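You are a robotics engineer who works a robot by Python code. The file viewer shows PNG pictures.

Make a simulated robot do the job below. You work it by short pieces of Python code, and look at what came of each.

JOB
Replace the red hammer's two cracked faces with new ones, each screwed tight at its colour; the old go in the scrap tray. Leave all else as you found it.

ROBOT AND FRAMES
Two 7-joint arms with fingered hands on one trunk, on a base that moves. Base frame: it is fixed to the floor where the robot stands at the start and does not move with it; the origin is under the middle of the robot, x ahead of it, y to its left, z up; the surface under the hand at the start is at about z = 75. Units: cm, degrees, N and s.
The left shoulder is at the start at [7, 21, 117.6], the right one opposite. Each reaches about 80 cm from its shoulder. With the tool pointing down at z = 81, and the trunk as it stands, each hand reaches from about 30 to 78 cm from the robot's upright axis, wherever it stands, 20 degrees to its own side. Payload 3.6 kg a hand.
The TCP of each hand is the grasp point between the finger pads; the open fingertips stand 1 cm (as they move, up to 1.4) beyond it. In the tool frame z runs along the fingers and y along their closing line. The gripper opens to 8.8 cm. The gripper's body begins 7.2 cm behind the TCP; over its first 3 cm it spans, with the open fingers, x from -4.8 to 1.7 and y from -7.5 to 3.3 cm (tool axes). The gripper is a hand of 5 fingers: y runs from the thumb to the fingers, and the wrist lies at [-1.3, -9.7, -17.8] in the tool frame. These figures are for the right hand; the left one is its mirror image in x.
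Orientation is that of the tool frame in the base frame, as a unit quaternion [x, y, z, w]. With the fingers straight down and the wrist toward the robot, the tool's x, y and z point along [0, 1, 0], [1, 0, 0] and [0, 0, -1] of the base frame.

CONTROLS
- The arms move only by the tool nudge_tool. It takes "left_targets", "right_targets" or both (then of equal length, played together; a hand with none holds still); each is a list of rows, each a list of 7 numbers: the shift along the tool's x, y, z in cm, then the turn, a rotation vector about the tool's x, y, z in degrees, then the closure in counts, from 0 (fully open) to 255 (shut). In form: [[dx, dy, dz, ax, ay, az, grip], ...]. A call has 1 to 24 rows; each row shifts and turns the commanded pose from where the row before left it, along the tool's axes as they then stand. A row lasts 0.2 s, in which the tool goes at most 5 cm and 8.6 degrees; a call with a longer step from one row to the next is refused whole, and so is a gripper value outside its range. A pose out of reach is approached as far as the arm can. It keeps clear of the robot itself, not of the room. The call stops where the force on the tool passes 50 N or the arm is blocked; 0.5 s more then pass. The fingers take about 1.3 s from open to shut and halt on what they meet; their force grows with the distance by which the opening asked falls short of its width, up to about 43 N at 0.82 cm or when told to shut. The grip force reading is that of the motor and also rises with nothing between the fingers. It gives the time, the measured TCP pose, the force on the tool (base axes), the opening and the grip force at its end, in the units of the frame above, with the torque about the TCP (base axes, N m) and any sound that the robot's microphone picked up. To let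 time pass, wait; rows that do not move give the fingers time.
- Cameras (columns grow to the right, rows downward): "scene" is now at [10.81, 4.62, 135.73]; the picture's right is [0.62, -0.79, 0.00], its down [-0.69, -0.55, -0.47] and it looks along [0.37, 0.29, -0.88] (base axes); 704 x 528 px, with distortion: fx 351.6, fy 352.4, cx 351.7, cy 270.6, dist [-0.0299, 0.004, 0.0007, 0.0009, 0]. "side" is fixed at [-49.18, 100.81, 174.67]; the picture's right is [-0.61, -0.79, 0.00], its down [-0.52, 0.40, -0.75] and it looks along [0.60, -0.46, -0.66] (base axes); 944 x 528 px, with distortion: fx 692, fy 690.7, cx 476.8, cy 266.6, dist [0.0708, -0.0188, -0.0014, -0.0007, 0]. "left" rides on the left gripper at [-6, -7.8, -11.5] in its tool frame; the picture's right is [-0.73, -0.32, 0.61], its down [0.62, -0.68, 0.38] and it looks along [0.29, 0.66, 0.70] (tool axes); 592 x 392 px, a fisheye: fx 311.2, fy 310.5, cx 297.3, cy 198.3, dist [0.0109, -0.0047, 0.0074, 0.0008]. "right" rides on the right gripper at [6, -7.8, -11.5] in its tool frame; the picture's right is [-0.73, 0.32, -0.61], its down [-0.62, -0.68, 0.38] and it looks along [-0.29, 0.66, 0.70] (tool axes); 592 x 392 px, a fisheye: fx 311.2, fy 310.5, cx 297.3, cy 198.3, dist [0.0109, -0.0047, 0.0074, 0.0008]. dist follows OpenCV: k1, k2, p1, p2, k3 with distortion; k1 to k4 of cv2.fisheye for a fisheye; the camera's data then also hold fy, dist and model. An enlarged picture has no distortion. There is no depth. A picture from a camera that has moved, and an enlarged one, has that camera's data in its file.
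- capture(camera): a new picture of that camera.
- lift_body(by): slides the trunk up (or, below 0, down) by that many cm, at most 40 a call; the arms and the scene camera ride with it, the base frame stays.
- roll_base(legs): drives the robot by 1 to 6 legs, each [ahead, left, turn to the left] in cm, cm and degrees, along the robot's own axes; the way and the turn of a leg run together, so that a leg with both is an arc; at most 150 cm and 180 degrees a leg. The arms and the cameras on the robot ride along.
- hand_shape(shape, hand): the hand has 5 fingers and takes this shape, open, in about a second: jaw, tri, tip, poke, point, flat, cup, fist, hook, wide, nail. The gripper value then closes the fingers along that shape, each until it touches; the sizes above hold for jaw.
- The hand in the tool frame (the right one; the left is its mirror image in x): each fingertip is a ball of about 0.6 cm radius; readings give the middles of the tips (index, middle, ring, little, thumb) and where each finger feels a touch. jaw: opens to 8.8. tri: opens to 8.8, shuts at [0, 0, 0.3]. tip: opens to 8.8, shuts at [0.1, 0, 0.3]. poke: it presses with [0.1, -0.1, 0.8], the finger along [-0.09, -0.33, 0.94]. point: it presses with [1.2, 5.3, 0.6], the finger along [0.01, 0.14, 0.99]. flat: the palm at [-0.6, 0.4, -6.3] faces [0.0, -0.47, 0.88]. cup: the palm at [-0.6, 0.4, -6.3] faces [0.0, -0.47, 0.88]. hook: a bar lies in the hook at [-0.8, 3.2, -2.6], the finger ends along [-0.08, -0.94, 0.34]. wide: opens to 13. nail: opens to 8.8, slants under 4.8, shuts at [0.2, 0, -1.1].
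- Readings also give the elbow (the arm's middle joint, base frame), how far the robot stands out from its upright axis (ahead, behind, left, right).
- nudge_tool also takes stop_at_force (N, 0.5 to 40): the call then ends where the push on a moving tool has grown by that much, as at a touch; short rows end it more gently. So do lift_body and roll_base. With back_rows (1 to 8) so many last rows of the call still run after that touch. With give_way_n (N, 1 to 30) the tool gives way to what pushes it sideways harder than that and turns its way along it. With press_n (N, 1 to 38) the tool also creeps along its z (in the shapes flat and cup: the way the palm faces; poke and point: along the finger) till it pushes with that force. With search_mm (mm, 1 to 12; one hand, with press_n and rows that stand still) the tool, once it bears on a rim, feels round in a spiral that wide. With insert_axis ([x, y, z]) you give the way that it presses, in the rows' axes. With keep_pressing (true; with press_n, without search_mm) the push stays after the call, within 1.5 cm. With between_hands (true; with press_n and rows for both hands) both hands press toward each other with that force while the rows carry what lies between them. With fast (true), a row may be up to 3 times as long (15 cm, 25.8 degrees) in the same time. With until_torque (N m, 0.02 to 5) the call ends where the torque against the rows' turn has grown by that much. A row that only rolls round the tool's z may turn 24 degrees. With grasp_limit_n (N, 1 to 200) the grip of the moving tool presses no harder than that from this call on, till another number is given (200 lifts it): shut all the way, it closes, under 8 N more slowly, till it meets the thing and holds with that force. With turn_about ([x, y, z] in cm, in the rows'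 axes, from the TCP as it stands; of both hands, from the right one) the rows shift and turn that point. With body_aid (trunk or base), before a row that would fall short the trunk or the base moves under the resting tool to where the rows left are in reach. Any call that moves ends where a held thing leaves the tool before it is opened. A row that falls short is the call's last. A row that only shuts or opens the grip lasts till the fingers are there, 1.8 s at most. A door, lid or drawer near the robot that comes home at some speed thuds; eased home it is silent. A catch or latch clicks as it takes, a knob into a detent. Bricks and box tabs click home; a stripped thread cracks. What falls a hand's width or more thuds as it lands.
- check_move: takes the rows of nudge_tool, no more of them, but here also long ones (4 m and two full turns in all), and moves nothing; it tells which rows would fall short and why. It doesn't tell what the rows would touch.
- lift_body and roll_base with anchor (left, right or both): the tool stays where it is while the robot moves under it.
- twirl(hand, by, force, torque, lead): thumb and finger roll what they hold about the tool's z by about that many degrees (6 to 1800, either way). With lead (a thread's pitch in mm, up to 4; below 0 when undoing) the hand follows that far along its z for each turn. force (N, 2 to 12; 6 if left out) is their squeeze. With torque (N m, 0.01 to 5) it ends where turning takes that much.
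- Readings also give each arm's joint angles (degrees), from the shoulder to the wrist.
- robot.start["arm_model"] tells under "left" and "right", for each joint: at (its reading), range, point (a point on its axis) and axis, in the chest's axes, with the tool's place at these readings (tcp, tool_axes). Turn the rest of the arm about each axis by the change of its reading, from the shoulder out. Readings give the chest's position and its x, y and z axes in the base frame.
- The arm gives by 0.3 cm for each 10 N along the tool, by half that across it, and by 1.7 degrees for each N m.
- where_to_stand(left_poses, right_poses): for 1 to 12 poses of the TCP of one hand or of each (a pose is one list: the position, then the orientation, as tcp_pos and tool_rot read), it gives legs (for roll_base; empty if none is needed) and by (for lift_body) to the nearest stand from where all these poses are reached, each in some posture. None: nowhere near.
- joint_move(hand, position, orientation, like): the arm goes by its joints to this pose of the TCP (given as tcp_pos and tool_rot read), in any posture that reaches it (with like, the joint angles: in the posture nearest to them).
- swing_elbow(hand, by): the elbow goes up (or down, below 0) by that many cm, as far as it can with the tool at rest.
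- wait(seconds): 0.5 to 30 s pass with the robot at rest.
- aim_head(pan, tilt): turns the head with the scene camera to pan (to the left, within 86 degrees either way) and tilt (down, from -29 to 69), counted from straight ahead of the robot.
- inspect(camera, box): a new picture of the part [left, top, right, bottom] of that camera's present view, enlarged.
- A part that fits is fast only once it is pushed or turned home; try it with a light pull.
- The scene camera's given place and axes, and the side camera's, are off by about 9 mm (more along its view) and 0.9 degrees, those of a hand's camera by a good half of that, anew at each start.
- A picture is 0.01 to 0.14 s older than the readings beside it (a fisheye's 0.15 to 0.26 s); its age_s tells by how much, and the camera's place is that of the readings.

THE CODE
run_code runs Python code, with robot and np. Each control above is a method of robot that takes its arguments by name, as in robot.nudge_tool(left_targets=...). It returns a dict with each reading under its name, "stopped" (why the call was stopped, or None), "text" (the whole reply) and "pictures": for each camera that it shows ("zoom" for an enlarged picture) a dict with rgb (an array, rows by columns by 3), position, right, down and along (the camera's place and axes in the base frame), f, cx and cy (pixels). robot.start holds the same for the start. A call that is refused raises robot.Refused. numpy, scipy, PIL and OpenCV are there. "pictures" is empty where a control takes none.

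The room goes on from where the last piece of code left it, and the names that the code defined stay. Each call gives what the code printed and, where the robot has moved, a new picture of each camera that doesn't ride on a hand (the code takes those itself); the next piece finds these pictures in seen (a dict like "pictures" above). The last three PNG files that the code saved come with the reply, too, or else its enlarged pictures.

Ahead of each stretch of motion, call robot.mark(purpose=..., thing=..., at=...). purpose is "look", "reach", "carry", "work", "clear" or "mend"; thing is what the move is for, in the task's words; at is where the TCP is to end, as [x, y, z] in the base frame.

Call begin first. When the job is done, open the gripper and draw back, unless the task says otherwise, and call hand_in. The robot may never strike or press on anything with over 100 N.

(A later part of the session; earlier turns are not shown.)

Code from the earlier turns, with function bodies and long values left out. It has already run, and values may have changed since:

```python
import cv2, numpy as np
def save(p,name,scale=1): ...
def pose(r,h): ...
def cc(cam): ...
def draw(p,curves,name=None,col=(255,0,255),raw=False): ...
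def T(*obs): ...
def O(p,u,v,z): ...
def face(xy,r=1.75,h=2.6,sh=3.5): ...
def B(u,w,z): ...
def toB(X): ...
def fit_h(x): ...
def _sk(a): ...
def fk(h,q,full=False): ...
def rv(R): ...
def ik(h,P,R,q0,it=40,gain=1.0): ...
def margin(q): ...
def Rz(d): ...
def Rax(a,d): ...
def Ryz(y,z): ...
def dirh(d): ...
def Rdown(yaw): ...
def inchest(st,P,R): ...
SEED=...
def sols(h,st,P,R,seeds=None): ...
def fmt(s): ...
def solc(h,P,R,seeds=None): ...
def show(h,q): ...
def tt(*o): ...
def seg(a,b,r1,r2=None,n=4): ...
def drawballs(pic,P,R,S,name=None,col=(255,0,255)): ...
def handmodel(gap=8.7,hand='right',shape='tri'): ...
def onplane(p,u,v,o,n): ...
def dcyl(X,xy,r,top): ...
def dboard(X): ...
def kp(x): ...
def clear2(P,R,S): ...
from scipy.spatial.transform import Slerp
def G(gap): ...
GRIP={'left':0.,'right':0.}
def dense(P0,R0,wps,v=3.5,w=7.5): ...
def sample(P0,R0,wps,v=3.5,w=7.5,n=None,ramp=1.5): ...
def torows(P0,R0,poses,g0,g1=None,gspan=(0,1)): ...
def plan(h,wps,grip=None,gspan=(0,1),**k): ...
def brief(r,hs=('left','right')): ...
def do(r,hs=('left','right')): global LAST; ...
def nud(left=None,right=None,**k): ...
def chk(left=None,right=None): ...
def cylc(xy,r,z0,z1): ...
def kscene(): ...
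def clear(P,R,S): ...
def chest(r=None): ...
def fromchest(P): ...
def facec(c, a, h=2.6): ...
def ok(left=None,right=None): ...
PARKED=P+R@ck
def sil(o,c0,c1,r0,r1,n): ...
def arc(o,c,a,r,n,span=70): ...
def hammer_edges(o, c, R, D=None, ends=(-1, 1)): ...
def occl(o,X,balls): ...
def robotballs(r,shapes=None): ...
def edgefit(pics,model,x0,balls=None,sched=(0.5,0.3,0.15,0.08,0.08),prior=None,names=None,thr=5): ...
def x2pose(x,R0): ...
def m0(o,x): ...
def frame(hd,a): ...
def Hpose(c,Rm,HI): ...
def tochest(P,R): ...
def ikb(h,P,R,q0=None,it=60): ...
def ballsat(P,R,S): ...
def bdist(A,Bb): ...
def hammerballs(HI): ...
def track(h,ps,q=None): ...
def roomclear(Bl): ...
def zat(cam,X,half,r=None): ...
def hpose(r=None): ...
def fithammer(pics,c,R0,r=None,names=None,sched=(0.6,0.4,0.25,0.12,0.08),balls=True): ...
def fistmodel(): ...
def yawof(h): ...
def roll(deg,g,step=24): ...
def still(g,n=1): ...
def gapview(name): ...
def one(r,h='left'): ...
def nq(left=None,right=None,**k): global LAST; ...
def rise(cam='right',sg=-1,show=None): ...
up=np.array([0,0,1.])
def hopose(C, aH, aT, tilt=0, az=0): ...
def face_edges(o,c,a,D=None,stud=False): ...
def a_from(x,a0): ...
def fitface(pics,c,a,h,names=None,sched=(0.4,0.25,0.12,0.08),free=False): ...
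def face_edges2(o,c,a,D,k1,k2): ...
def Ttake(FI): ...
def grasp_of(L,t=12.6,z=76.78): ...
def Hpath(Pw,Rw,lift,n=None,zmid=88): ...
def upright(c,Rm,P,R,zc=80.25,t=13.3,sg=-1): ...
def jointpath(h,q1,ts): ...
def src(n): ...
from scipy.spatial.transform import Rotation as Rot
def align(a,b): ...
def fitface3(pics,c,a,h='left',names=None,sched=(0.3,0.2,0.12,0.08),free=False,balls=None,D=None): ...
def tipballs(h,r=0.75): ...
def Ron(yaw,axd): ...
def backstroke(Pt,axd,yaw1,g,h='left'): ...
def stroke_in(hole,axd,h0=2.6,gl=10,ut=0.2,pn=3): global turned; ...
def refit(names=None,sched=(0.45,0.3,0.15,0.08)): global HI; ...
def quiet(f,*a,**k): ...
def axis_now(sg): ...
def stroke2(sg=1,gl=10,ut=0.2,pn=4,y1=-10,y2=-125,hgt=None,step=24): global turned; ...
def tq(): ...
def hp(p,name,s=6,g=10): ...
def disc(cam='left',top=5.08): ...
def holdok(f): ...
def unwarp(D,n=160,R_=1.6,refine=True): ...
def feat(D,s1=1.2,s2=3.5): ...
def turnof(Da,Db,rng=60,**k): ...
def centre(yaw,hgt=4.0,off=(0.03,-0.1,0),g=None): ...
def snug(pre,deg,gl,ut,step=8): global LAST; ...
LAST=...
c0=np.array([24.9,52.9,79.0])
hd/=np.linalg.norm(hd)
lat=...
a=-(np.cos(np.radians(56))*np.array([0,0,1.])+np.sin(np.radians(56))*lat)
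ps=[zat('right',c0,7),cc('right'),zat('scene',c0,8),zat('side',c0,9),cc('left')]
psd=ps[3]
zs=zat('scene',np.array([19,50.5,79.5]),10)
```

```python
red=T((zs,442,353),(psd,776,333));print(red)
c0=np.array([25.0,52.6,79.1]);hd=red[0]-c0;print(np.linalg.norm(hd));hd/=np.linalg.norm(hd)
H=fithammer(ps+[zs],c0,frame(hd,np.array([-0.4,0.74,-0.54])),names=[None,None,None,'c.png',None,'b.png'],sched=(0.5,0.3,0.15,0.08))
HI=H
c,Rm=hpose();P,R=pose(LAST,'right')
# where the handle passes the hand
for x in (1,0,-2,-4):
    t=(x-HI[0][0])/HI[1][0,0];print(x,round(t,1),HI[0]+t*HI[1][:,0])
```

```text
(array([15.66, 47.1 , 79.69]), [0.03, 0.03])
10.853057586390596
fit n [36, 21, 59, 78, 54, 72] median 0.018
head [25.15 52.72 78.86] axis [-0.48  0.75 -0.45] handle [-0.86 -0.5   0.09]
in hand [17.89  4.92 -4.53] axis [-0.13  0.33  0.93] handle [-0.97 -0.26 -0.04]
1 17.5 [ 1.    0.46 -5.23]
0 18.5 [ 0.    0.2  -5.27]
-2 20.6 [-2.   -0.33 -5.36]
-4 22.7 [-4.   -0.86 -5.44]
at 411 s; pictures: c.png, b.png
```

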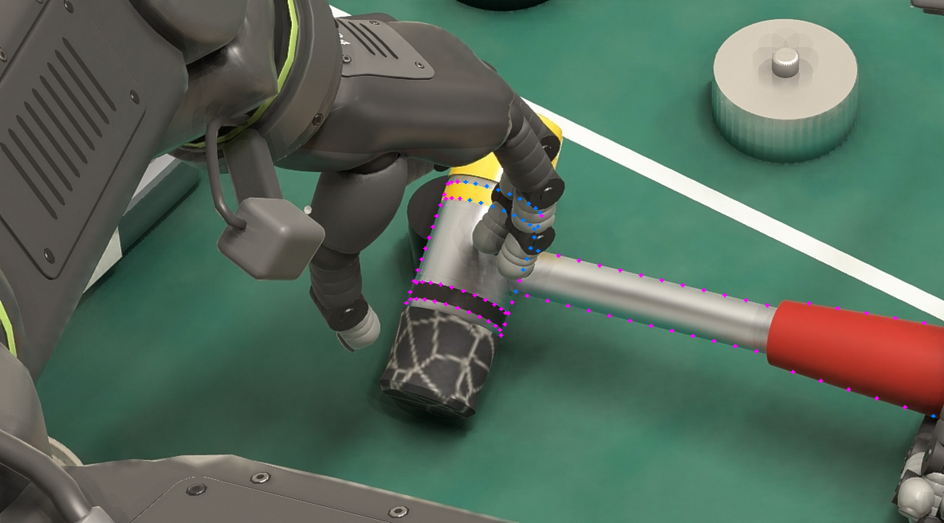

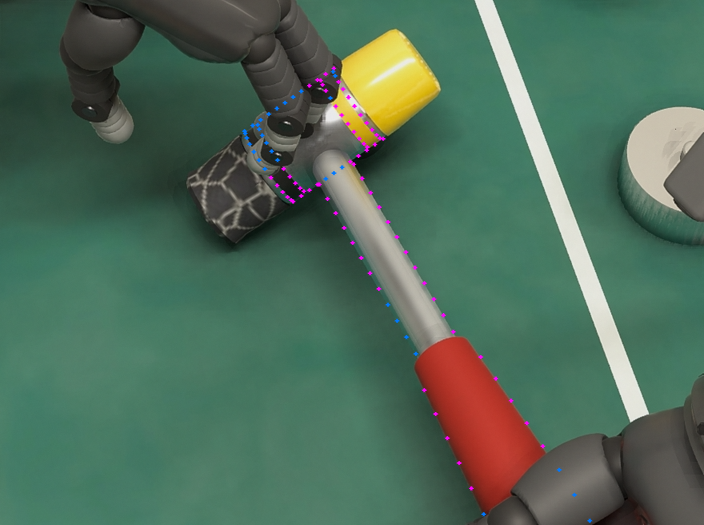

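```python
def HIof(beta,t=15.0,h0=(-0.8,0.9,-4.9),hd=(-1,-0.12,-0.08)):
    hd=np.array(hd)/np.linalg.norm(hd);b=np.radians(beta)
    return np.array(h0)-t*hd,frame(hd,np.array([0,np.cos(b),-np.sin(b)]))
def hookmodel():
    S=seg([0.8,-2.2,-7],[2.8,-2.5,-5.0],1.5,1.1)+seg([2.8,-2.5,-5.0],[4.2,-2.5,-2.0],1.0,0.7)
    for x in (0.5,-0.95,-2.4,-3.8):
        S+=seg([x,2.4,-6.4],[x,4.2,-3.3],1.0)+seg([x,4.2,-3.3],[x,1.5,-1.5],0.95,0.65,5)
    return np.vstack([S,handmodel(0,'right','jaw')[48:]])
HK=hookmodel()
def armballs(h,q):
    c,Rc=chest();pts=fk(h,q,True)[2]@Rc.T+c
    return np.array(seg(pts[5],pts[3],4.6,5.2,8))
def allsol(h,P,R,seeds):
    out=[]
    for s in seeds:
        q,e=ikb(h,P,R,s,it=70)
        if e<0.3 and not any(np.abs(q-o).max()<15 for o in out): out.append(q)
    return out
qR=np.array(LAST['right_joint angles'])
seedsR=[qR,[30,40,-60,100,-130,20,-90],[20,30,-30,100,60,0,-90],[20,30,-30,100,100,-40,-90],[40,40,-60,100,120,0,-90],[40,40,-60,100,0,-60,0]]
import time
for beta in (0,25,45):
  for al in (60,80,100):
    for (u,w) in ((16,7),(22,7)):
        Hh=HIof(beta);Rm=frame(-dirh(al) if False else -np.array([np.cos(np.radians(al)),np.sin(np.radians(al)),0]),np.array([0,0,1.]))
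        P,R=Hpose(B(u,w,80.25),Rm,Hh)
        cl=roomclear(ballsat(P,R,HK))[0]
        sols=allsol('right',P,R,seedsR)
        print(beta,al,u,w,'clear %.1f'%cl,' | '.join(show('right',q)+' arm %.1f'%roomclear(armballs('right',q))[0] for q in sols[:2]))
```

```text
0 60 16 7 clear 0.5 
0 60 22 7 clear 0.5 
0 80 16 7 clear 0.3 [  -13     1   -28    72    26    76   -43] m  5 el     3   -20   -31 arm 99.0 | [  -10     6   -37    71  -145   -79   132] m  2 el     4   -23   -31 arm 99.0
0 80 22 7 clear 0.3 [  -15     4   -19    75    23    72   -35] m  9 el     2   -22   -30 arm 99.0 | [  -11    11   -31    75  -144   -76   137] m  5 el     4   -26   -30 arm 99.0
0 100 16 7 clear -3.9 [   -5     7   -27    68    17    67   -22] m 14 el     7   -24   -31 arm 99.0 | [    4    17   -50    68  -138   -74   145] m  7 el    11   -28   -30 arm 99.0
0 100 22 7 clear -3.9 [   -6    11   -21    69    15    67   -14] m 14 el     7   -26   -30 arm 99.0 | [   -7   -11    13    69   152   -69  -170] m  2 el     6   -16   -30 arm 99.0
25 60 16 7 clear -0.1 [  -23    -5   -37    86    54    76   -71] m  5 el    -3   -17   -29 arm 99.0 | [  -22    -4   -38    86  -125   -77   109] m  4 el    -2   -17   -29 arm 99.0
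25 60 22 7 clear -0.1 [  -25     1   -31    92    57    70   -69] m 11 el    -4   -20   -29 arm 99.0 | [  -24     2   -32    92  -122   -71   111] m 10 el    -3   -21   -29 arm 99.0
25 80 16 7 clear -0.1 [  -20     8   -36    93    56    56   -64] m 25 el    -1   -24   -30 arm 99.0 | [  -17    11   -40    93  -118   -60   114] m 21 el     0   -25   -30 arm 99.0
25 80 22 7 clear -0.1 [  -22    13   -29    96    57    51   -58] m 30 el    -2   -27   -29 arm 99.0 | [  -18    19   -36    96  -114   -57   118] m 24 el     0   -29   -29 arm 99.0
25 100 16 7 clear -0.1 [   -8    22   -42    92    60    44   -51] m 37 el     5   -31   -29 arm 99.0 | [  -21   -14     1    92   147   -33  -166] m  6 el    -1   -14   -29 arm 99.0
25 100 22 7 clear -0.1 [   -8    30   -40    93    61    44   -45] m 37 el     5   -35   -28 arm 99.0 | [  -19    -9     6    92   143   -33  -155] m 14 el    -0   -16   -30 arm 99.0
45 60 16 7 clear 5.4 [  -25    -2   -42    99    78    71   -86] m 10 el    -4   -18   -29 arm 99.0 | [  -25    -2   -42    99  -102   -71    94] m 10 el    -4   -18   -29 arm 99.0
45 60 22 7 clear 5.4 [  -27     4   -35   106    82    64   -86] m 17 el    -5   -21   -28 arm 99.0 | [  -27     4   -35   106   -97   -65    94] m 16 el    -5   -22   -28 arm 99.0
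45 80 16 7 clear -0.0 [  -22    10   -37   107    89    49   -89] m 32 el    -3   -25   -29 arm 99.0 | [  -21    12   -39   107   -89   -51    91] m 30 el    -2   -26   -29 arm 99.0
45 80 22 7 clear -0.0 [  -25    14   -28   110    92    41   -88] m 34 el    -4   -27   -28 arm 99.0 | [  -21    21   -35   110   -83   -49    93] m 32 el    -2   -30   -28 arm 99.0
45 100 16 7 clear -0.0 [  -25    -5   -10   106    49    -1   -60] m 18 el    -3   -18   -29 arm 99.0 | [   -1    33   -54   106   108    45   -84] m 36 el     8   -36   -27 arm 99.0
45 100 22 7 clear -0.0 [  -23     4    -6   107    57    -3   -59] m 27 el    -3   -23   -29 arm 99.0 | [   -1    41   -51   107   108    42   -75] m 37 el     8   -40   -25 arm 99.0
at 411 s; pictures: none, as the robot has not moved
```

```python
qL=np.array(LAST['left_joint angles']);print(qL,qR)
def az(a): return np.array([np.cos(np.radians(a)),np.sin(np.radians(a)),0])
def Lpower(c,out,zdir,p0=(-0.25,0.3,-4.6)):
    x=out/np.linalg.norm(out);z=zdir-x*(zdir@x);z/=np.linalg.norm(z);R=np.array([x,np.cross(z,x),z]).T
    return c+x*3.8-R@np.array(p0),R
seedsL=[qL,[20,30,-30,100,60,0,90],[20,30,-30,100,-60,0,90],[60,40,-80,100,120,0,90],[40,40,-60,100,0,-60,0],[0,20,-30,100,-100,-30,90]]
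S=B(17,9,80.25)
LM=handmodel(5,'left','jaw')
for name,c,out in (('thumb-down top',S,up),('handshake bottom',S+[2,0,10],-up)):
    for a in (-100,-80,-60,-40,-20,0,20,40):
        P,R=Lpower(c,out,az(a));sols=allsol('left',P,R,seedsL)
        print(name,a,'clear',roomclear(ballsat(P,R,LM))[:2],' | '.join(show('left',q) for q in sols[:3]))
```

```text
[ 76.6  23.2 -98.1  74.5 115.2 -51.  -61.3] [  62.    52.2 -104.7  104.2  -62.2   34.1  -94.6]
thumb-down top -100 clear [ 1.3  -1.63] 
thumb-down top -80 clear [ 1.3  -1.59] 
thumb-down top -60 clear [1.3  2.04] [   38    32   -66    73   149   -68   159] m 13 el    25    35   -21 | [   46    34   -80    73   -20    66   -27] m 15 el    26    36   -18 | [   74    27  -131    73  -153   -67   124] m 11 el    33    33   -10
thumb-down top -40 clear [1.3  6.73] [   23    36   -53    88   144   -47   162] m 10 el    19    37   -23 | [   16    31   -41    88   -50    53   -10] m 28 el    17    35   -26 | [   69    37  -123    88  -139   -49   110] m 24 el    30    37   -11
thumb-down top -20 clear [1.3  9.09] [   31    45   -75    99    22    22   -69] m 45 el    20    40   -20 | [   11    36   -46    99   143   -25   158] m 14 el    14    37   -25 | [   -1    19   -22    99   -73    42     0] m 39 el     9    30   -29
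thumb-down top 0 clear [1.3  7.99] [   -3    26   -35   106   -54     8   -16] m 38 el     8    33   -28 | [   -9    17   -24   106   -81    18     3] m 38 el     5    29   -30 | [   -2    28   -37   106   141    -6   150] m 22 el     8    34   -28
thumb-down top 20 clear [1.3  7.82] [   20    37   -73   109   -71   -45    15] m 35 el    16    37   -24 | [  -14    10   -26   109   133     3   140] m 31 el     2    25   -30 | [  -17     4   -21   109  -116     5    23] m 27 el     1    22   -30
thumb-down top 40 clear [6.77 8.63] [    1    20   -53   107   -77   -50    -1] m 31 el     9    29   -29 | [  -25   -21   -12   107   142    -5   103] m  2 el    -2     9   -27
handshake bottom -100 clear [4.73 7.72] [    7    22   -27    91   116   -46    -4] m 35 el    13    31   -28 | [   46    42   -91    91    28    31   112] m 50 el    24    39   -17
handshake bottom -80 clear [4.73 8.67] [   -1    20   -28   100   110   -22    -3] m 43 el     9    30   -29 | [   20    39   -62   100    47    14    80] m 44 el    17    38   -23 | [   12    35   -51   100     7    10   114] m 44 el    14    37   -25
handshake bottom -60 clear [4.73 9.05] [   -7    16   -31   105   110     2    -9] m 39 el     6    28   -30 | [   -8    14   -29   105    34    -1    65] m 37 el     5    27   -30 | [   -7    15   -29   105   -11    -1   110] m 38 el     6    27   -30
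handshake bottom -40 clear [4.73 9.15] [  -19   -14   -14   104   124    -2   -51] m  9 el     0    13   -29 | [  -18   -11   -16   104    27     1    48] m 12 el     0    14   -29 | [  -18   -12   -15   104   -17     1    91] m 11 el     0    14   -29
handshake bottom -20 clear [5.93 8.64] [   -1     7   -47    98    96    56    -2] m 25 el     8    23   -31
handshake bottom 0 clear [4.73 7.42] [    1    -5   -44    87    87    73    -1] m  8 el     9    16   -30
handshake bottom 20 clear [4.73 6.73] 
handshake bottom 40 clear [4.73 7.01]
at 411 s; pictures: none, as the robot has not moved
```

```python
FM=fistmodel()
def Rstand(al,down=True): return frame(-az(al),np.array([0,0,-1. if down else 1.]))
def hpath(c0,R0,c1,R1,n,lift=0):
    sl=Slerp([0,1],Rot.from_matrix([R0,R1]));return [(c0+(c1-c0)*t+up*lift*np.sin(np.pi*t)**0.6,sl(t).as_matrix()) for t in np.linspace(0,1,n+1)[1:]]
c,Rm=hpose()
for al in (25,35,45,55):
  for (u,w) in ((19,10),(24,10)):
    S=B(u,w,80.25)
    pp=[Hpose(a,b,HI) for a,b in hpath(c,Rm,S,Rstand(al),12,2)]
    tr=track('right',pp);q=tr[-1][0]
    cl=min(roomclear(ballsat(P,R,FM))[0] for P,R in pp)
    P1,R1=pp[-1];P2,R2=Hpose(S,Rstand(al),HIof(35))
    pp2=sample(P1,R1,[(P2,R2)],n=14);tr2=track('right',pp2,q)
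    print(al,u,w,'clear %.1f e %.1f'%(cl,max(e for _,e in tr+tr2)),show('right',q),'->',show('right',tr2[-1][0]),'hook clear %.1f arm %.1f'%(roomclear(ballsat(P2,R2,HK))[0],roomclear(armballs('right',tr2[-1][0]))[0]))
```

```text
25 19 10 clear 2.5 e 0.0 [   87    -6  -138   122  -124    73    22] m  8 el    37   -16    -4 -> [   65    34  -133    97  -142   -47     4] m 14 el    30   -37   -13 hook clear 7.2 arm 99.0
25 24 10 clear 2.5 e 0.0 [   86     5  -141   128  -131    74    20] m  6 el    37   -22    -4 -> [   24    48   -74    96   -25    50  -130] m 31 el    17   -42   -20 hook clear 7.2 arm 99.0
35 19 10 clear 2.3 e 0.0 [   86     4  -139   127  -133    74    11] m  7 el    37   -21    -5 -> [   32    43   -81    91   -27    56  -126] m 25 el    20   -40   -21 hook clear 1.2 arm 1.8
35 24 10 clear 2.3 e 0.0 [   83    19  -139   131  -142    77     2] m  4 el    36   -29    -6 -> [   35    48   -83    89   -23    62  -130] m 19 el    20   -42   -19 hook clear 1.2 arm 1.8
45 19 10 clear 2.2 e 0.0 [   81    18  -136   129  -143    77    -8] m  4 el    36   -29    -7 -> [   42    40   -89    83   -25    69  -128] m 12 el    24   -39   -19 hook clear 1.2 arm 1.8
45 24 10 clear 2.2 e 0.0 [   75    36  -130   132  -151    79   -23] m  2 el    32   -37    -9 -> [   45    45   -93    80   -21    75  -132] m  6 el    24   -41   -17 hook clear 1.2 arm 1.8
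55 19 10 clear 2.0 e 0.0 [   74    34  -127   130  -150    76   -34] m  5 el    32   -36    -9 -> [   53    35  -103    73   -19    81  -133] m  0 el    28   -37   -17 hook clear 1.2 arm 1.8
55 24 10 clear 2.0 e 3.6 [   66    49  -118   131  -154    74   -48] m  7 el    26   -43   -10 -> [   58    38  -111    69   -13    81  -139] m  0 el    28   -38   -15 hook clear 1.2 arm 1.8
at 411 s; pictures: none, as the robot has not moved
```

```python
AL=30
def Rtilt(al,tilt): return Rax(-az(al),-tilt)@Rstand(al)
print(Rtilt(AL,33)[:,1],Rm[:,1])
S=B(22,11,80.25)
R_1=Rtilt(AL,33)
if R_1[:,1]@Rm[:,1]<0.7: R_1=Rtilt(AL,-33)
c_1=S.copy()
hp_=hpath(c,Rm,c_1,R_1,12,2.5)
ppR=[Hpose(a,b,HI) for a,b in hp_];tr=track('right',ppR);print(show('right',tr[-1][0]),max(e for _,e in tr),min(roomclear(ballsat(P,R,FM))[0] for P,R in ppR))
P2,R2=Hpose(S,Rstand(AL),HIof(35));pp2=sample(*ppR[-1],[(P2,R2)],n=12);tr2=track('right',pp2,tr[-1][0]);print(show('right',tr2[-1][0]),[round(margin(q)) for q,e in tr2],roomclear(ballsat(P2,R2,HK)),roomclear(armballs('right',tr2[-1][0])))
Pl,Rl=pose(LAST,'left')
for a in (-50,-40,-30,-20):
    Pg,Rg=Lpower(c_1,-R_1[:,1],az(a));Pu,Ru=Lpower(S,up,az(a))
    pre=Pg-Rg[:,2]*7
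    pp=sample(Pl,Rl,[(Pl+up*7,Rl),(pre+up*2,Rg),(Pg,Rg),(Pu,Ru)],n=40);t=track('left',pp)
    d=min(bdist(ballsat(Pg,Rg,LM),ballsat(*ppR[-1],FM)),bdist(ballsat(Pu,Ru,LM),ballsat(P2,R2,HK)),bdist(ballsat(Pu,Ru,LM),ballsat(*ppR[-1],FM)))
    print(a,show('left',t[32][0]),show('left',t[-1][0]),'minm %.0f e %.1f'%(min(margin(q) for q,e in t),max(e for q,e in t)),'room',roomclear(ballsat(Pg,Rg,LM)),roomclear(ballsat(Pu,Ru,LM)),'hands %.1f'%d)
```

```text
[-0.27  0.47 -0.84] [-0.48  0.75 -0.45]
[   52    46  -103   130  -142    59   -27] m 14 el    25   -41   -15 4.1440924104876605e-14 2.691437993885714
[   25    44   -72    92   -30    56  -124] m 25 el    18   -41   -21 [15, 17, 20, 23, 26, 30, 34, 38, 38, 32, 27, 25] [ 1.2  24.06 16.41 26.76] [ 1.8  34.97 21.39 31.78]
-50 [   36    23   -56    79   110   -55  -160] m 12 el    25    31   -22 [   19     8   -21    72   105   -78  -172] m  0 el    19    24   -28 minm 0 e 3.7 room [ 4.68  3.62  5.   14.14] [ 1.3   1.14  7.63 12.07] hands 6.1
-40 [   37    29   -64    88   107   -37  -154] m 18 el    25    34   -21 [   13     7   -18    80   100   -69  -172] m  0 el    16    24   -29 minm 0 e 2.8 room [ 4.55  5.73  5.38 14.01] [ 1.3   3.67  7.81 14.74] hands 6.0
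-30 [   71    31  -115    95    73     9   -94] m 32 el    32    35   -10 [   60    34  -109    87    46    36   -77] m 38 el    30    36   -14 minm 24 e 0.0 room [ 4.54  7.96  6.07 13.85] [ 1.3   6.33  8.2  14.83] hands 5.8
-20 [   47    35   -86   100    17   -11   -56] m 44 el    27    36   -18 [   32    35   -72    92    12    18   -60] m 52 el    22    36   -22 minm 22 e 0.0 room [ 4.63 10.13  6.22 13.92] [ 1.3   8.72  8.57 14.7 ] hands 5.6
at 411 s; pictures: none, as the robot has not moved
```

```python
c,Rm=hpose();Pr,Rr=pose(LAST,'right');Pl,Rl=pose(LAST,'left')
c_a=c+np.array([-1.2,0.3,3.0]);c_b=S+up*2.0
wp=[Hpose(c_a,Rax(-az(30),0)@Rm,HI)]+[Hpose(a,b,HI) for a,b in hpath(c_a,Rm,c_b,R_1,4,0.5)]
psR=[(Pr,Rr)]+sample(Pr,Rr,wp,n=13)
Pg,Rg=Lpower(S,-R_1[:,1],az(-25))
pre=Pg-Rg[:,2]*10.5+up*1.0
Rmid=Slerp([0,1],Rot.from_matrix([Rl,Rg]))(0.15).as_matrix()
psL=sample(Pl,Rl,[(Pl+np.array([-1.5,1.5,7]),Rmid),(pre+np.array([3,1.5,3.0]),Slerp([0,1],Rot.from_matrix([Rl,Rg]))(0.75).as_matrix()),(pre,Rg)],n=14)
rr=torows(Pr,Rr,psR,255);ll=torows(Pl,Rl,psL,GRIP['left'],G(6.5),(0.3,0.9))
print(np.abs(np.array(ll)[:,:3]).max(),np.linalg.norm(np.array(ll)[:,3:6],axis=1).max(),np.linalg.norm(np.array(rr)[:,3:6],axis=1).max())
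HBl=hammerballs(HI);LT=handmodel(6,'left','tri')
print([round(min(bdist(ballsat(*a,LT),ballsat(*b,HBl)),bdist(ballsat(*a,LT),ballsat(*b,FM))),1) for a,b in zip(psL,psR)])
print([np.round(roomclear(ballsat(*b,HBl))[[0,2]],1).tolist() for b in psR])
print(pre,ok(left=ll,right=rr),show('left',track('left',psL)[-1][0]))
```

```text
2.878175882183263 6.365051104526501 3.271053047057957
[np.float64(4.4), np.float64(6.7), np.float64(8.1), np.float64(7.6), np.float64(7.2), np.float64(6.7), np.float64(6.2), np.float64(5.7), np.float64(5.1), np.float64(4.7), np.float64(4.3), np.float64(3.3), np.float64(2.0), np.float64(1.6)]
[[0.1, -0.7], [0.6, -0.3], [2.0, 1.1], [3.1, 2.5], [3.1, 3.3], [3.1, 4.0], [3.1, 4.9], [3.0, 5.7], [2.8, 6.5], [2.7, 7.4], [2.5, 8.2], [2.3, 9.1], [2.0, 10.0], [1.9, 10.2]]
[11.33 55.09 87.22] True [   57    47   -93   126    24   -30   -55] m 18 el    26    41   -13
at 411 s; pictures: scene, side
```

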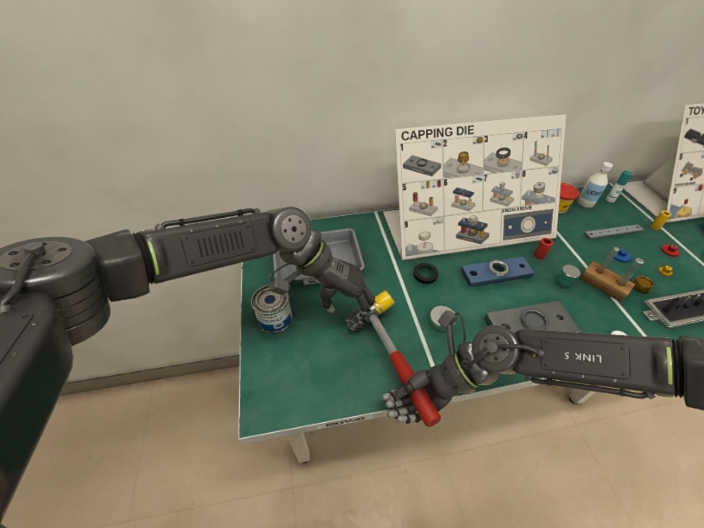

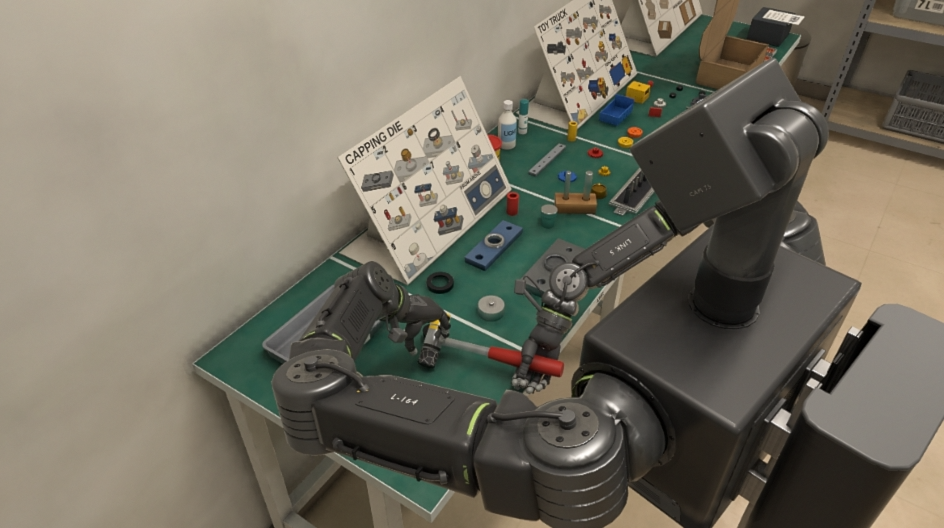

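```python
pre=Pg-Rg[:,2]*11+up*2.0
psL=sample(Pl,Rl,[(Pl+np.array([-1.5,1.5,7]),Rmid),(pre+np.array([3,1.5,2.5]),Slerp([0,1],Rot.from_matrix([Rl,Rg]))(0.75).as_matrix()),(pre,Rg)],n=14)
ll=torows(Pl,Rl,psL,GRIP['left'],G(6.5),(0.3,0.9))
robot.mark(purpose='mend',thing='red hammer',at=list(np.round(psR[-1][0],1)))
if ok(left=ll,right=rr):
    nud(left=ll,right=rr)
    do(robot.hand_shape(shape='jaw',hand='left'),['left']);GRIP['left']=0
c,Rm=refit(['a.png',None,'b.png','c.png',None],sched=(1.0,0.7,0.45,0.3,0.15,0.08))
```

```text
t 414.5 stopped: None
  left [11.13, 55.4, 88.27] F [-0.3, 0.2, -0.8] T [0.0, 0.04, -0.05] gap 6.28 gf 0.0 q [65.2, 46.9, -100.8, 128.6, 19.3, -30.1, -45.0] el [-8.84, 94.08, 107.45]
  right [-2.82, 50.05, 79.1] F [1.1, 0.1, -3.2] T [0.06, 0.13, 0.04] gap 0.0 gf 42.6 q [67.4, 43.5, -116.6, 133.1, -141.8, 54.9, -16.5] el [4.02, 13.71, 107.25]
   > right_touch: [[0.86, 1.69, -3.87], -, -, -, [0.01, -0.44, -3.44]]
   > left joints allow a turn about the tool's z of: [120.0, -120.0]
   > right joints allow a turn about the tool's z of: [360.0, -20.0]
   > robot x, y, heading: [-30.27, 49.03, 8.5]
t 415.4 stopped: None
  left [11.17, 55.36, 88.32] F [-1.1, -1.0, -0.8] T [0.0, 0.01, 0.01] gap 8.31 gf 0.1 q [65.4, 46.8, -100.9, 128.6, 19.5, -30.1, -45.0] el [-8.84, 94.08, 107.45]
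   > right_touch: [[0.89, 1.75, -3.91], -, -, -, [0.08, -0.44, -3.47]]
   > robot x, y, heading: [-30.27, 49.02, 8.5]
fit n [6, 9, 14, 3, 56] median 0.035
head [15.76 55.23 81.99] axis [-0.07  0.25 -0.97] handle [-0.89 -0.45 -0.06]
in hand [18.09  5.42 -4.8 ] axis [-0.13  0.61  0.78] handle [-0.97 -0.25  0.03]
at 415 s; pictures: scene, side, a.png, b.png, c.png
```

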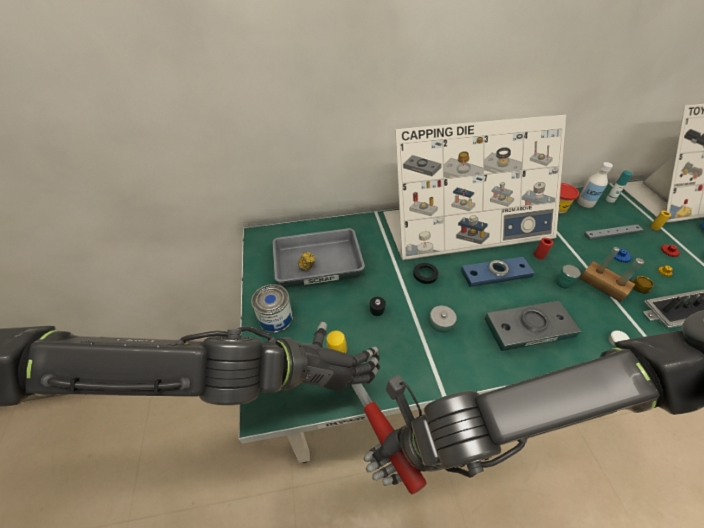

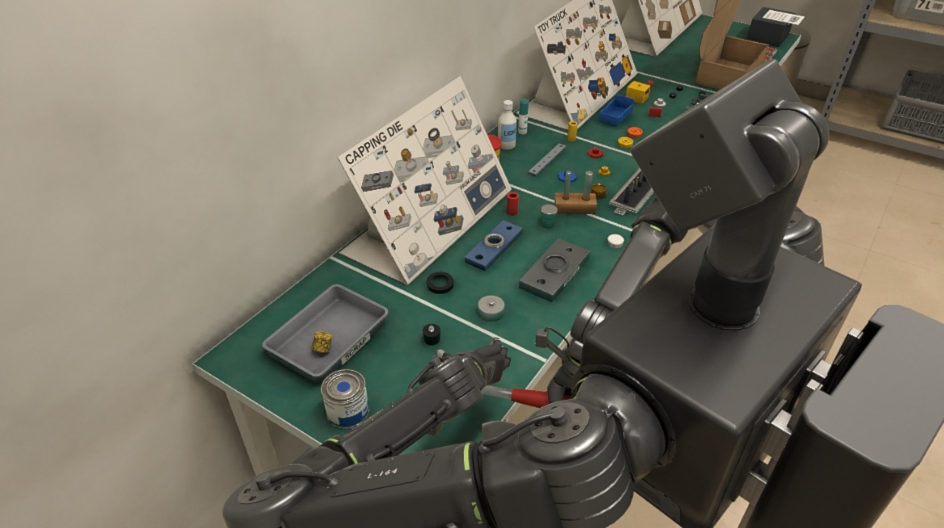

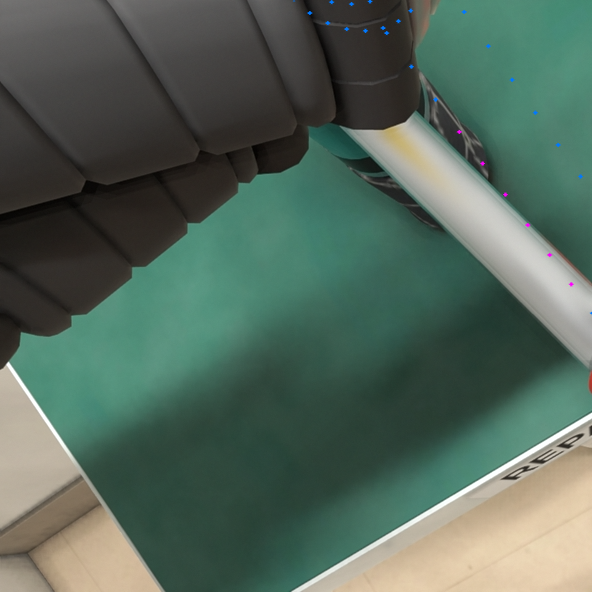

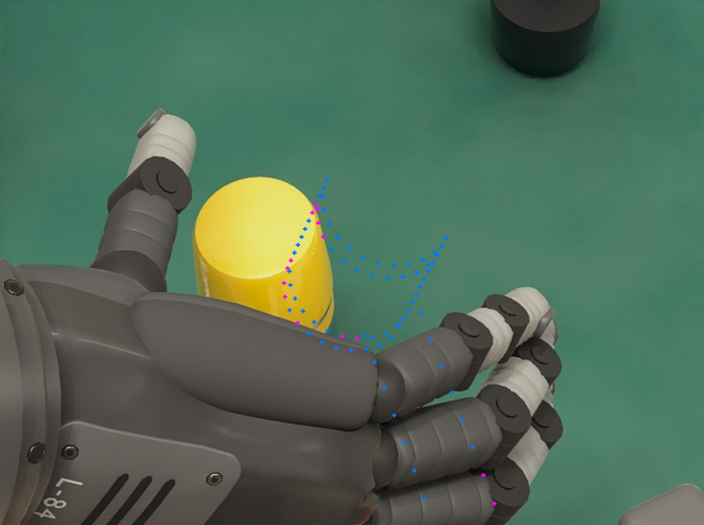

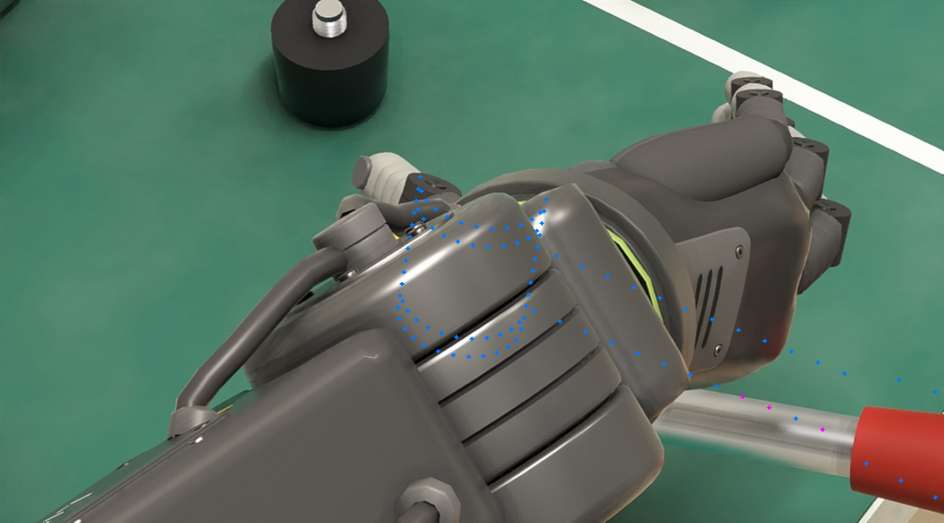

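```python
pl=cc('left');pr=cc('right');save(pl,'l.png',1.6);save(pr,'r.png',1.6)
zs=zat('scene',np.array([14,56,82.]),9)
print(O(zs,0,0,80))
save(zs,'s.png')
```

```text
[24.53 71.49 80.  ]
at 415 s; pictures: l.png, r.png, s.png
```

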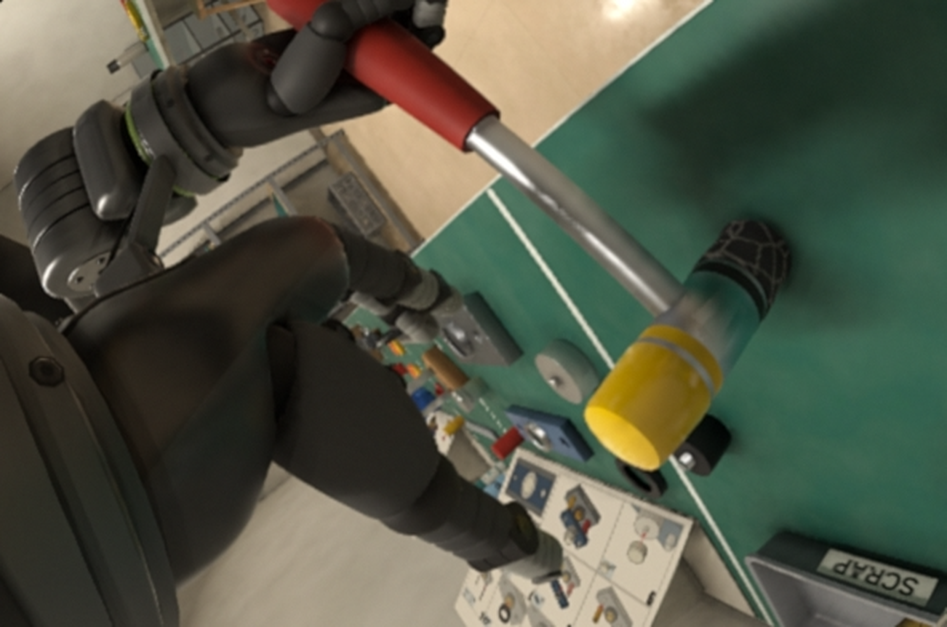

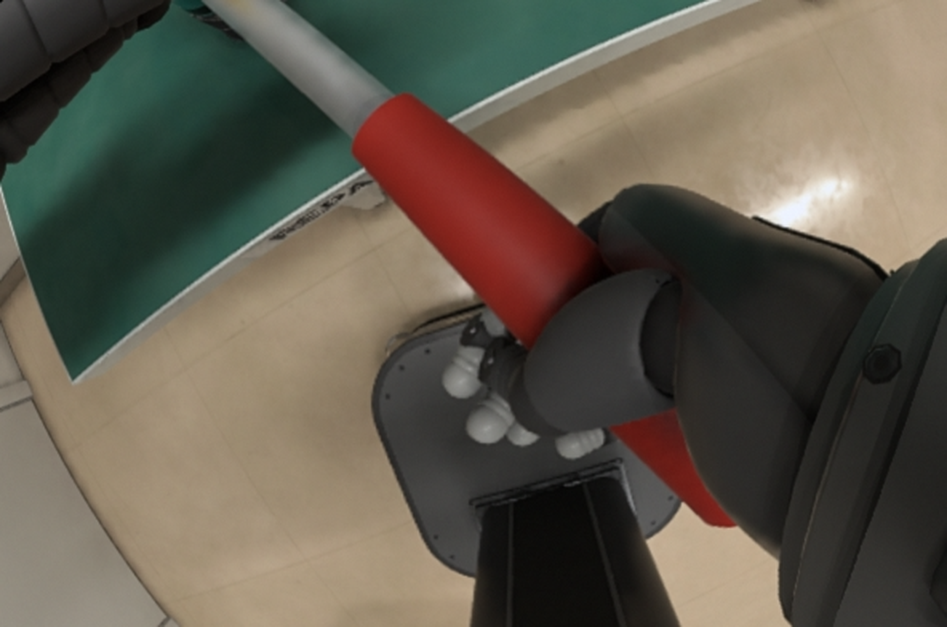

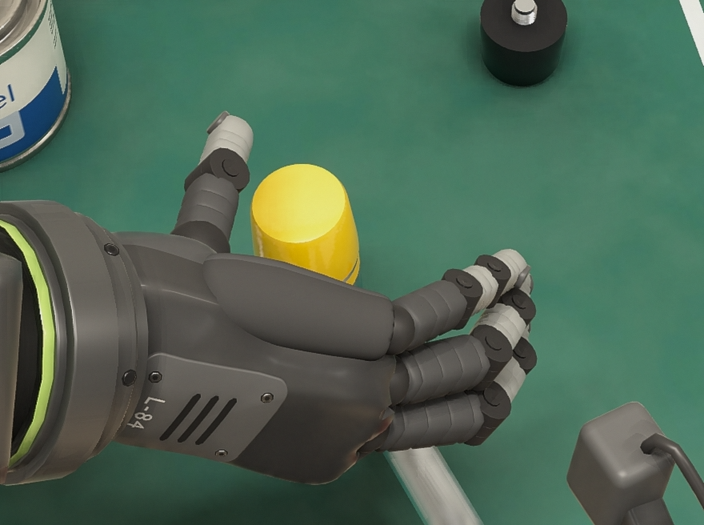

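```python
top=T((zs,299,203),(pl,622/1.6,436/1.6));red=T((pl,481/1.6,134/1.6),(pr,385/1.6,126/1.6));print(top,red)
base=O(pl,757/1.6,252/1.6,75.3);print(base)
a=base-top[0];a/=np.linalg.norm(a);c0=top[0]+a*5.2;hd=red[0]-c0;print(c0,a,np.linalg.norm(hd))
ps=[pl,zat('left',c0,7),pr,zs,zat('side',np.array([8,52,80.]),9)]
HI=fithammer(ps,c0,frame(hd,a),names=[None,'a.png','b.png',None,None],sched=(0.6,0.4,0.25,0.15,0.08))
c,Rm=hpose()
P,R=pose(LAST,'left');F=fitface3([ps[1],zs],c-Rm[:,1]*2.45,Rm[:,1],names=[None,'c.png'],D={'r':1.72,'rt':1.52,'h':2.6})
for x in (1,0,-2,-4):
    t=(x-HI[0][0])/HI[1][0,0];print(x,round(t,1),HI[0]+t*HI[1][:,0])
```

```text
(array([14.07, 57.73, 85.39]), [0.0, 0.0]) (array([ 4.9 , 50.66, 81.2 ]), [0.01, 0.01])
[13.57 57.19 75.3 ]
[13.81 57.45 80.21] [-0.05 -0.05 -1.  ] 11.241613771193187
fit n [102, 84, 39, 17, 19] median 0.012
head [13.92 57.36 80.32] axis [-0.03 -0.08 -1.  ] handle [-0.8  -0.59  0.07]
in hand [17.54  4.95 -1.6 ] axis [-0.3   0.78  0.54] handle [-0.95 -0.25 -0.17]
fit n [40, 44] median 0.02
face [13.9  57.55 82.9 ] [-0.06 -0.07 -1.  ] [] in left [-4.82 -1.    4.17] [-0.81  0.44  0.38]
1 17.4 [ 1.    0.64 -4.61]
0 18.4 [ 0.    0.38 -4.79]
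-2 20.5 [-2.   -0.14 -5.15]
-4 22.6 [-4.   -0.66 -5.51]
at 415 s; pictures: a.png, b.png, c.png
```

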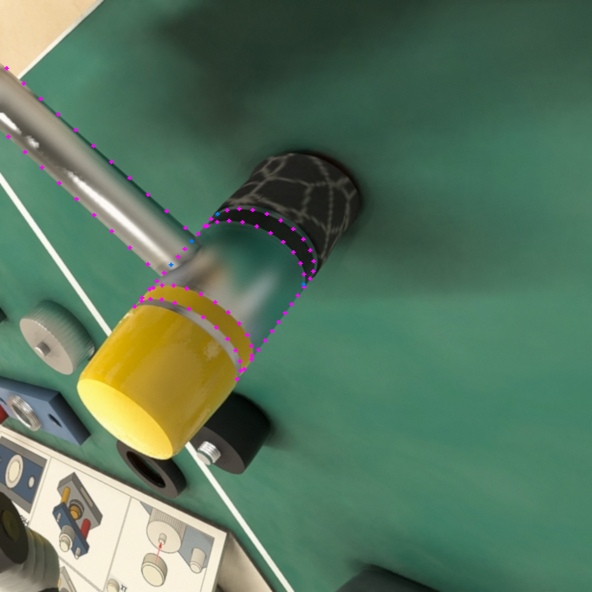

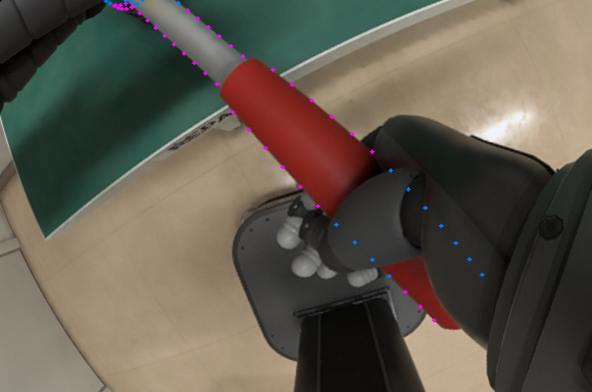

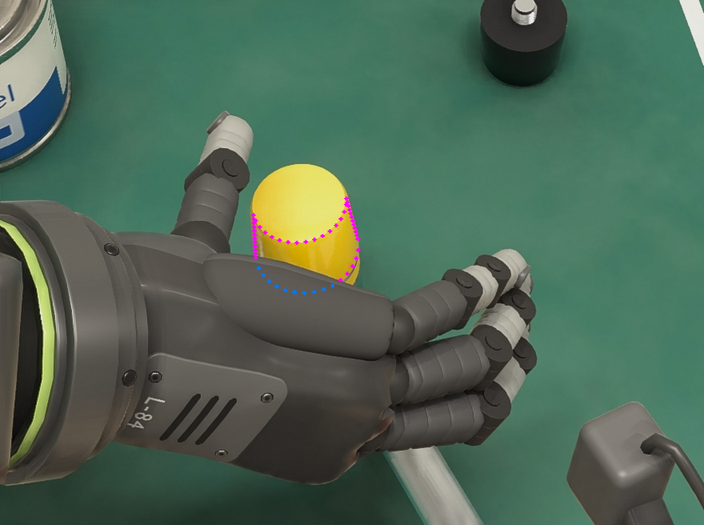

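```python
OUT_T=np.array([0.99,-0.07,-0.08]);OUT_T/=np.linalg.norm(OUT_T)
def Lpow(c,out,zaz,p0=(-0.25,0.1,-4.6)):
    P,R=Lpower(c,out,az(zaz));R=R@align(OUT_T,np.array([1.,0,0]));return c+out*3.8-R@np.array(p0),R
out=-Rm[:,1];out=(out+up)/np.linalg.norm(out+up)
cc_=c-Rm[:,1]*3.8-out*3.8
Pg,Rg=Lpow(cc_,out,-25)
Pl,Rl=pose(LAST,'left')
psL=sample(Pl,Rl,[(Pg-Rg[:,2]*7.0+up*0.6,Rg),(Pg-Rg[:,2]*3.5,Rg)],v=2.2,w=6)
LM=handmodel(8.4,'left','jaw');HBl=hammerballs(HI);Pr,Rr=pose(LAST,'right')
for a in psL+[(Pg,Rg)]: print(np.round(a[0],1),round(bdist(ballsat(*a,LM),ballsat(Pr,Rr,HBl)),1),round(bdist(ballsat(*a,LM),ballsat(Pr,Rr,FM)),1),roomclear(ballsat(*a,LM))[:2])
ll=torows(Pl,Rl,psL,0);print(ok(left=ll),show('left',track('left',psL+[(Pg,Rg)])[-1][0]))
```

```text
[11.2 55.7 88.2] 3.2 4.0 [10.4  14.32]
[11.2 56.5 87.8] 3.0 5.2 [10.29 13.36]
[11.2 57.2 87.4] 3.0 6.2 [10.16 12.48]
[11.3 57.8 87. ] 3.0 7.0 [ 8.6  11.67]
[11.4 58.3 86.5] 3.0 7.8 [ 6.63 10.91]
[11.6 58.7 85.8] 2.8 8.5 [ 4.47 10.11]
[12.8 58.4 84.7] 2.0 9.6 [2.97 9.16]
[14.5 57.6 84.4] 1.4 10.2 [2.61 8.76]
[15.1 57.3 84.3] 1.2 10.4 [2.49 8.71]
[18.2 55.8 84. ] -0.2 11.5 [2.23 8.36]
True [   37    40   -76    95     1    20   -44] m 49 el    22    39   -20
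at 415 s; pictures: scene, side
```

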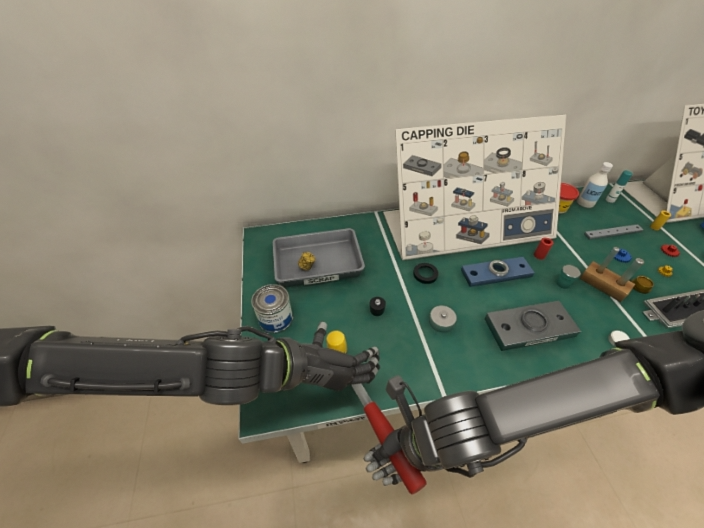

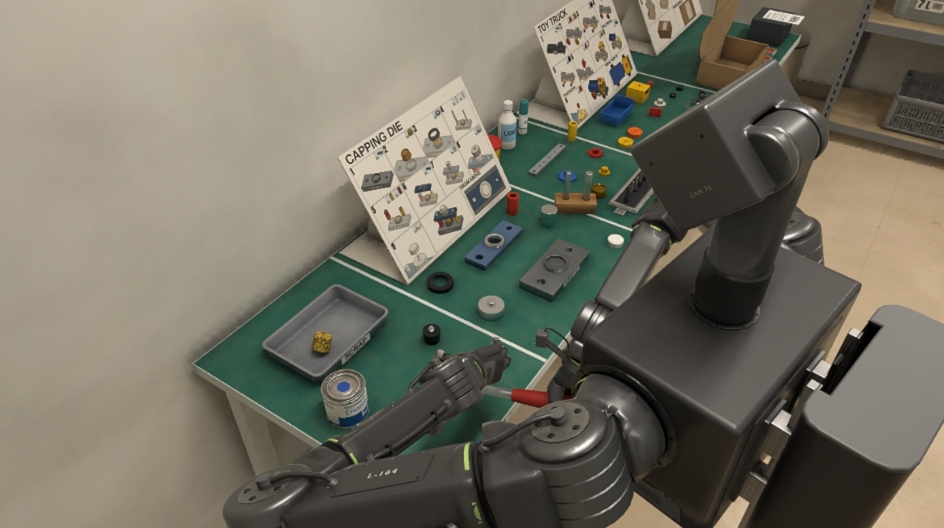

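```python
robot.mark(purpose='reach',thing='new yellow face',at=list(np.round(Pg,1)))
nud(left=ll)
c,Rm=hpose()
ps=[cc('left'),zat('left',c,7),cc('right'),zat('scene',c+up*2,8),zat('side',c,9)]
HI=fithammer(ps,c,Rm,names=[None,'a.png',None,'b.png','c.png'],sched=(0.4,0.25,0.15,0.08))
c,Rm=hpose();P,R=pose(LAST,'left');print('face in left',R.T@(c-Rm[:,1]*3.8-P),R.T@-Rm[:,1])
```

```text
t 418.5 stopped: None
  left [15.0, 57.16, 84.21] F [-0.1, -0.3, 0.2] T [-0.03, -0.01, 0.03] gap 8.33 gf 0.1 q [31.6, 45.3, -73.5, 101.5, -0.2, 18.6, -46.3] el [-16.19, 92.42, 97.84]
   > right_touch: [[0.84, 1.83, -3.9], -, -, -, [-0.01, -0.42, -3.36]]
   > left joints allow a turn about the tool's z of: [120.0, -240.0]
   > robot x, y, heading: [-30.27, 49.03, 8.5]
fit n [99, 91, 36, 9, 33] median 0.018
head [13.88 57.23 80.34] axis [-0.05 -0.06 -1.  ] handle [-0.81 -0.58  0.08]
in hand [17.44  4.97 -1.7 ] axis [-0.31  0.76  0.57] handle [-0.95 -0.26 -0.17]
face in left [-0.15  0.13 -0.95] [ 0.99 -0.1  -0.05]
at 419 s; pictures: scene, side, a.png, b.png, c.png
```

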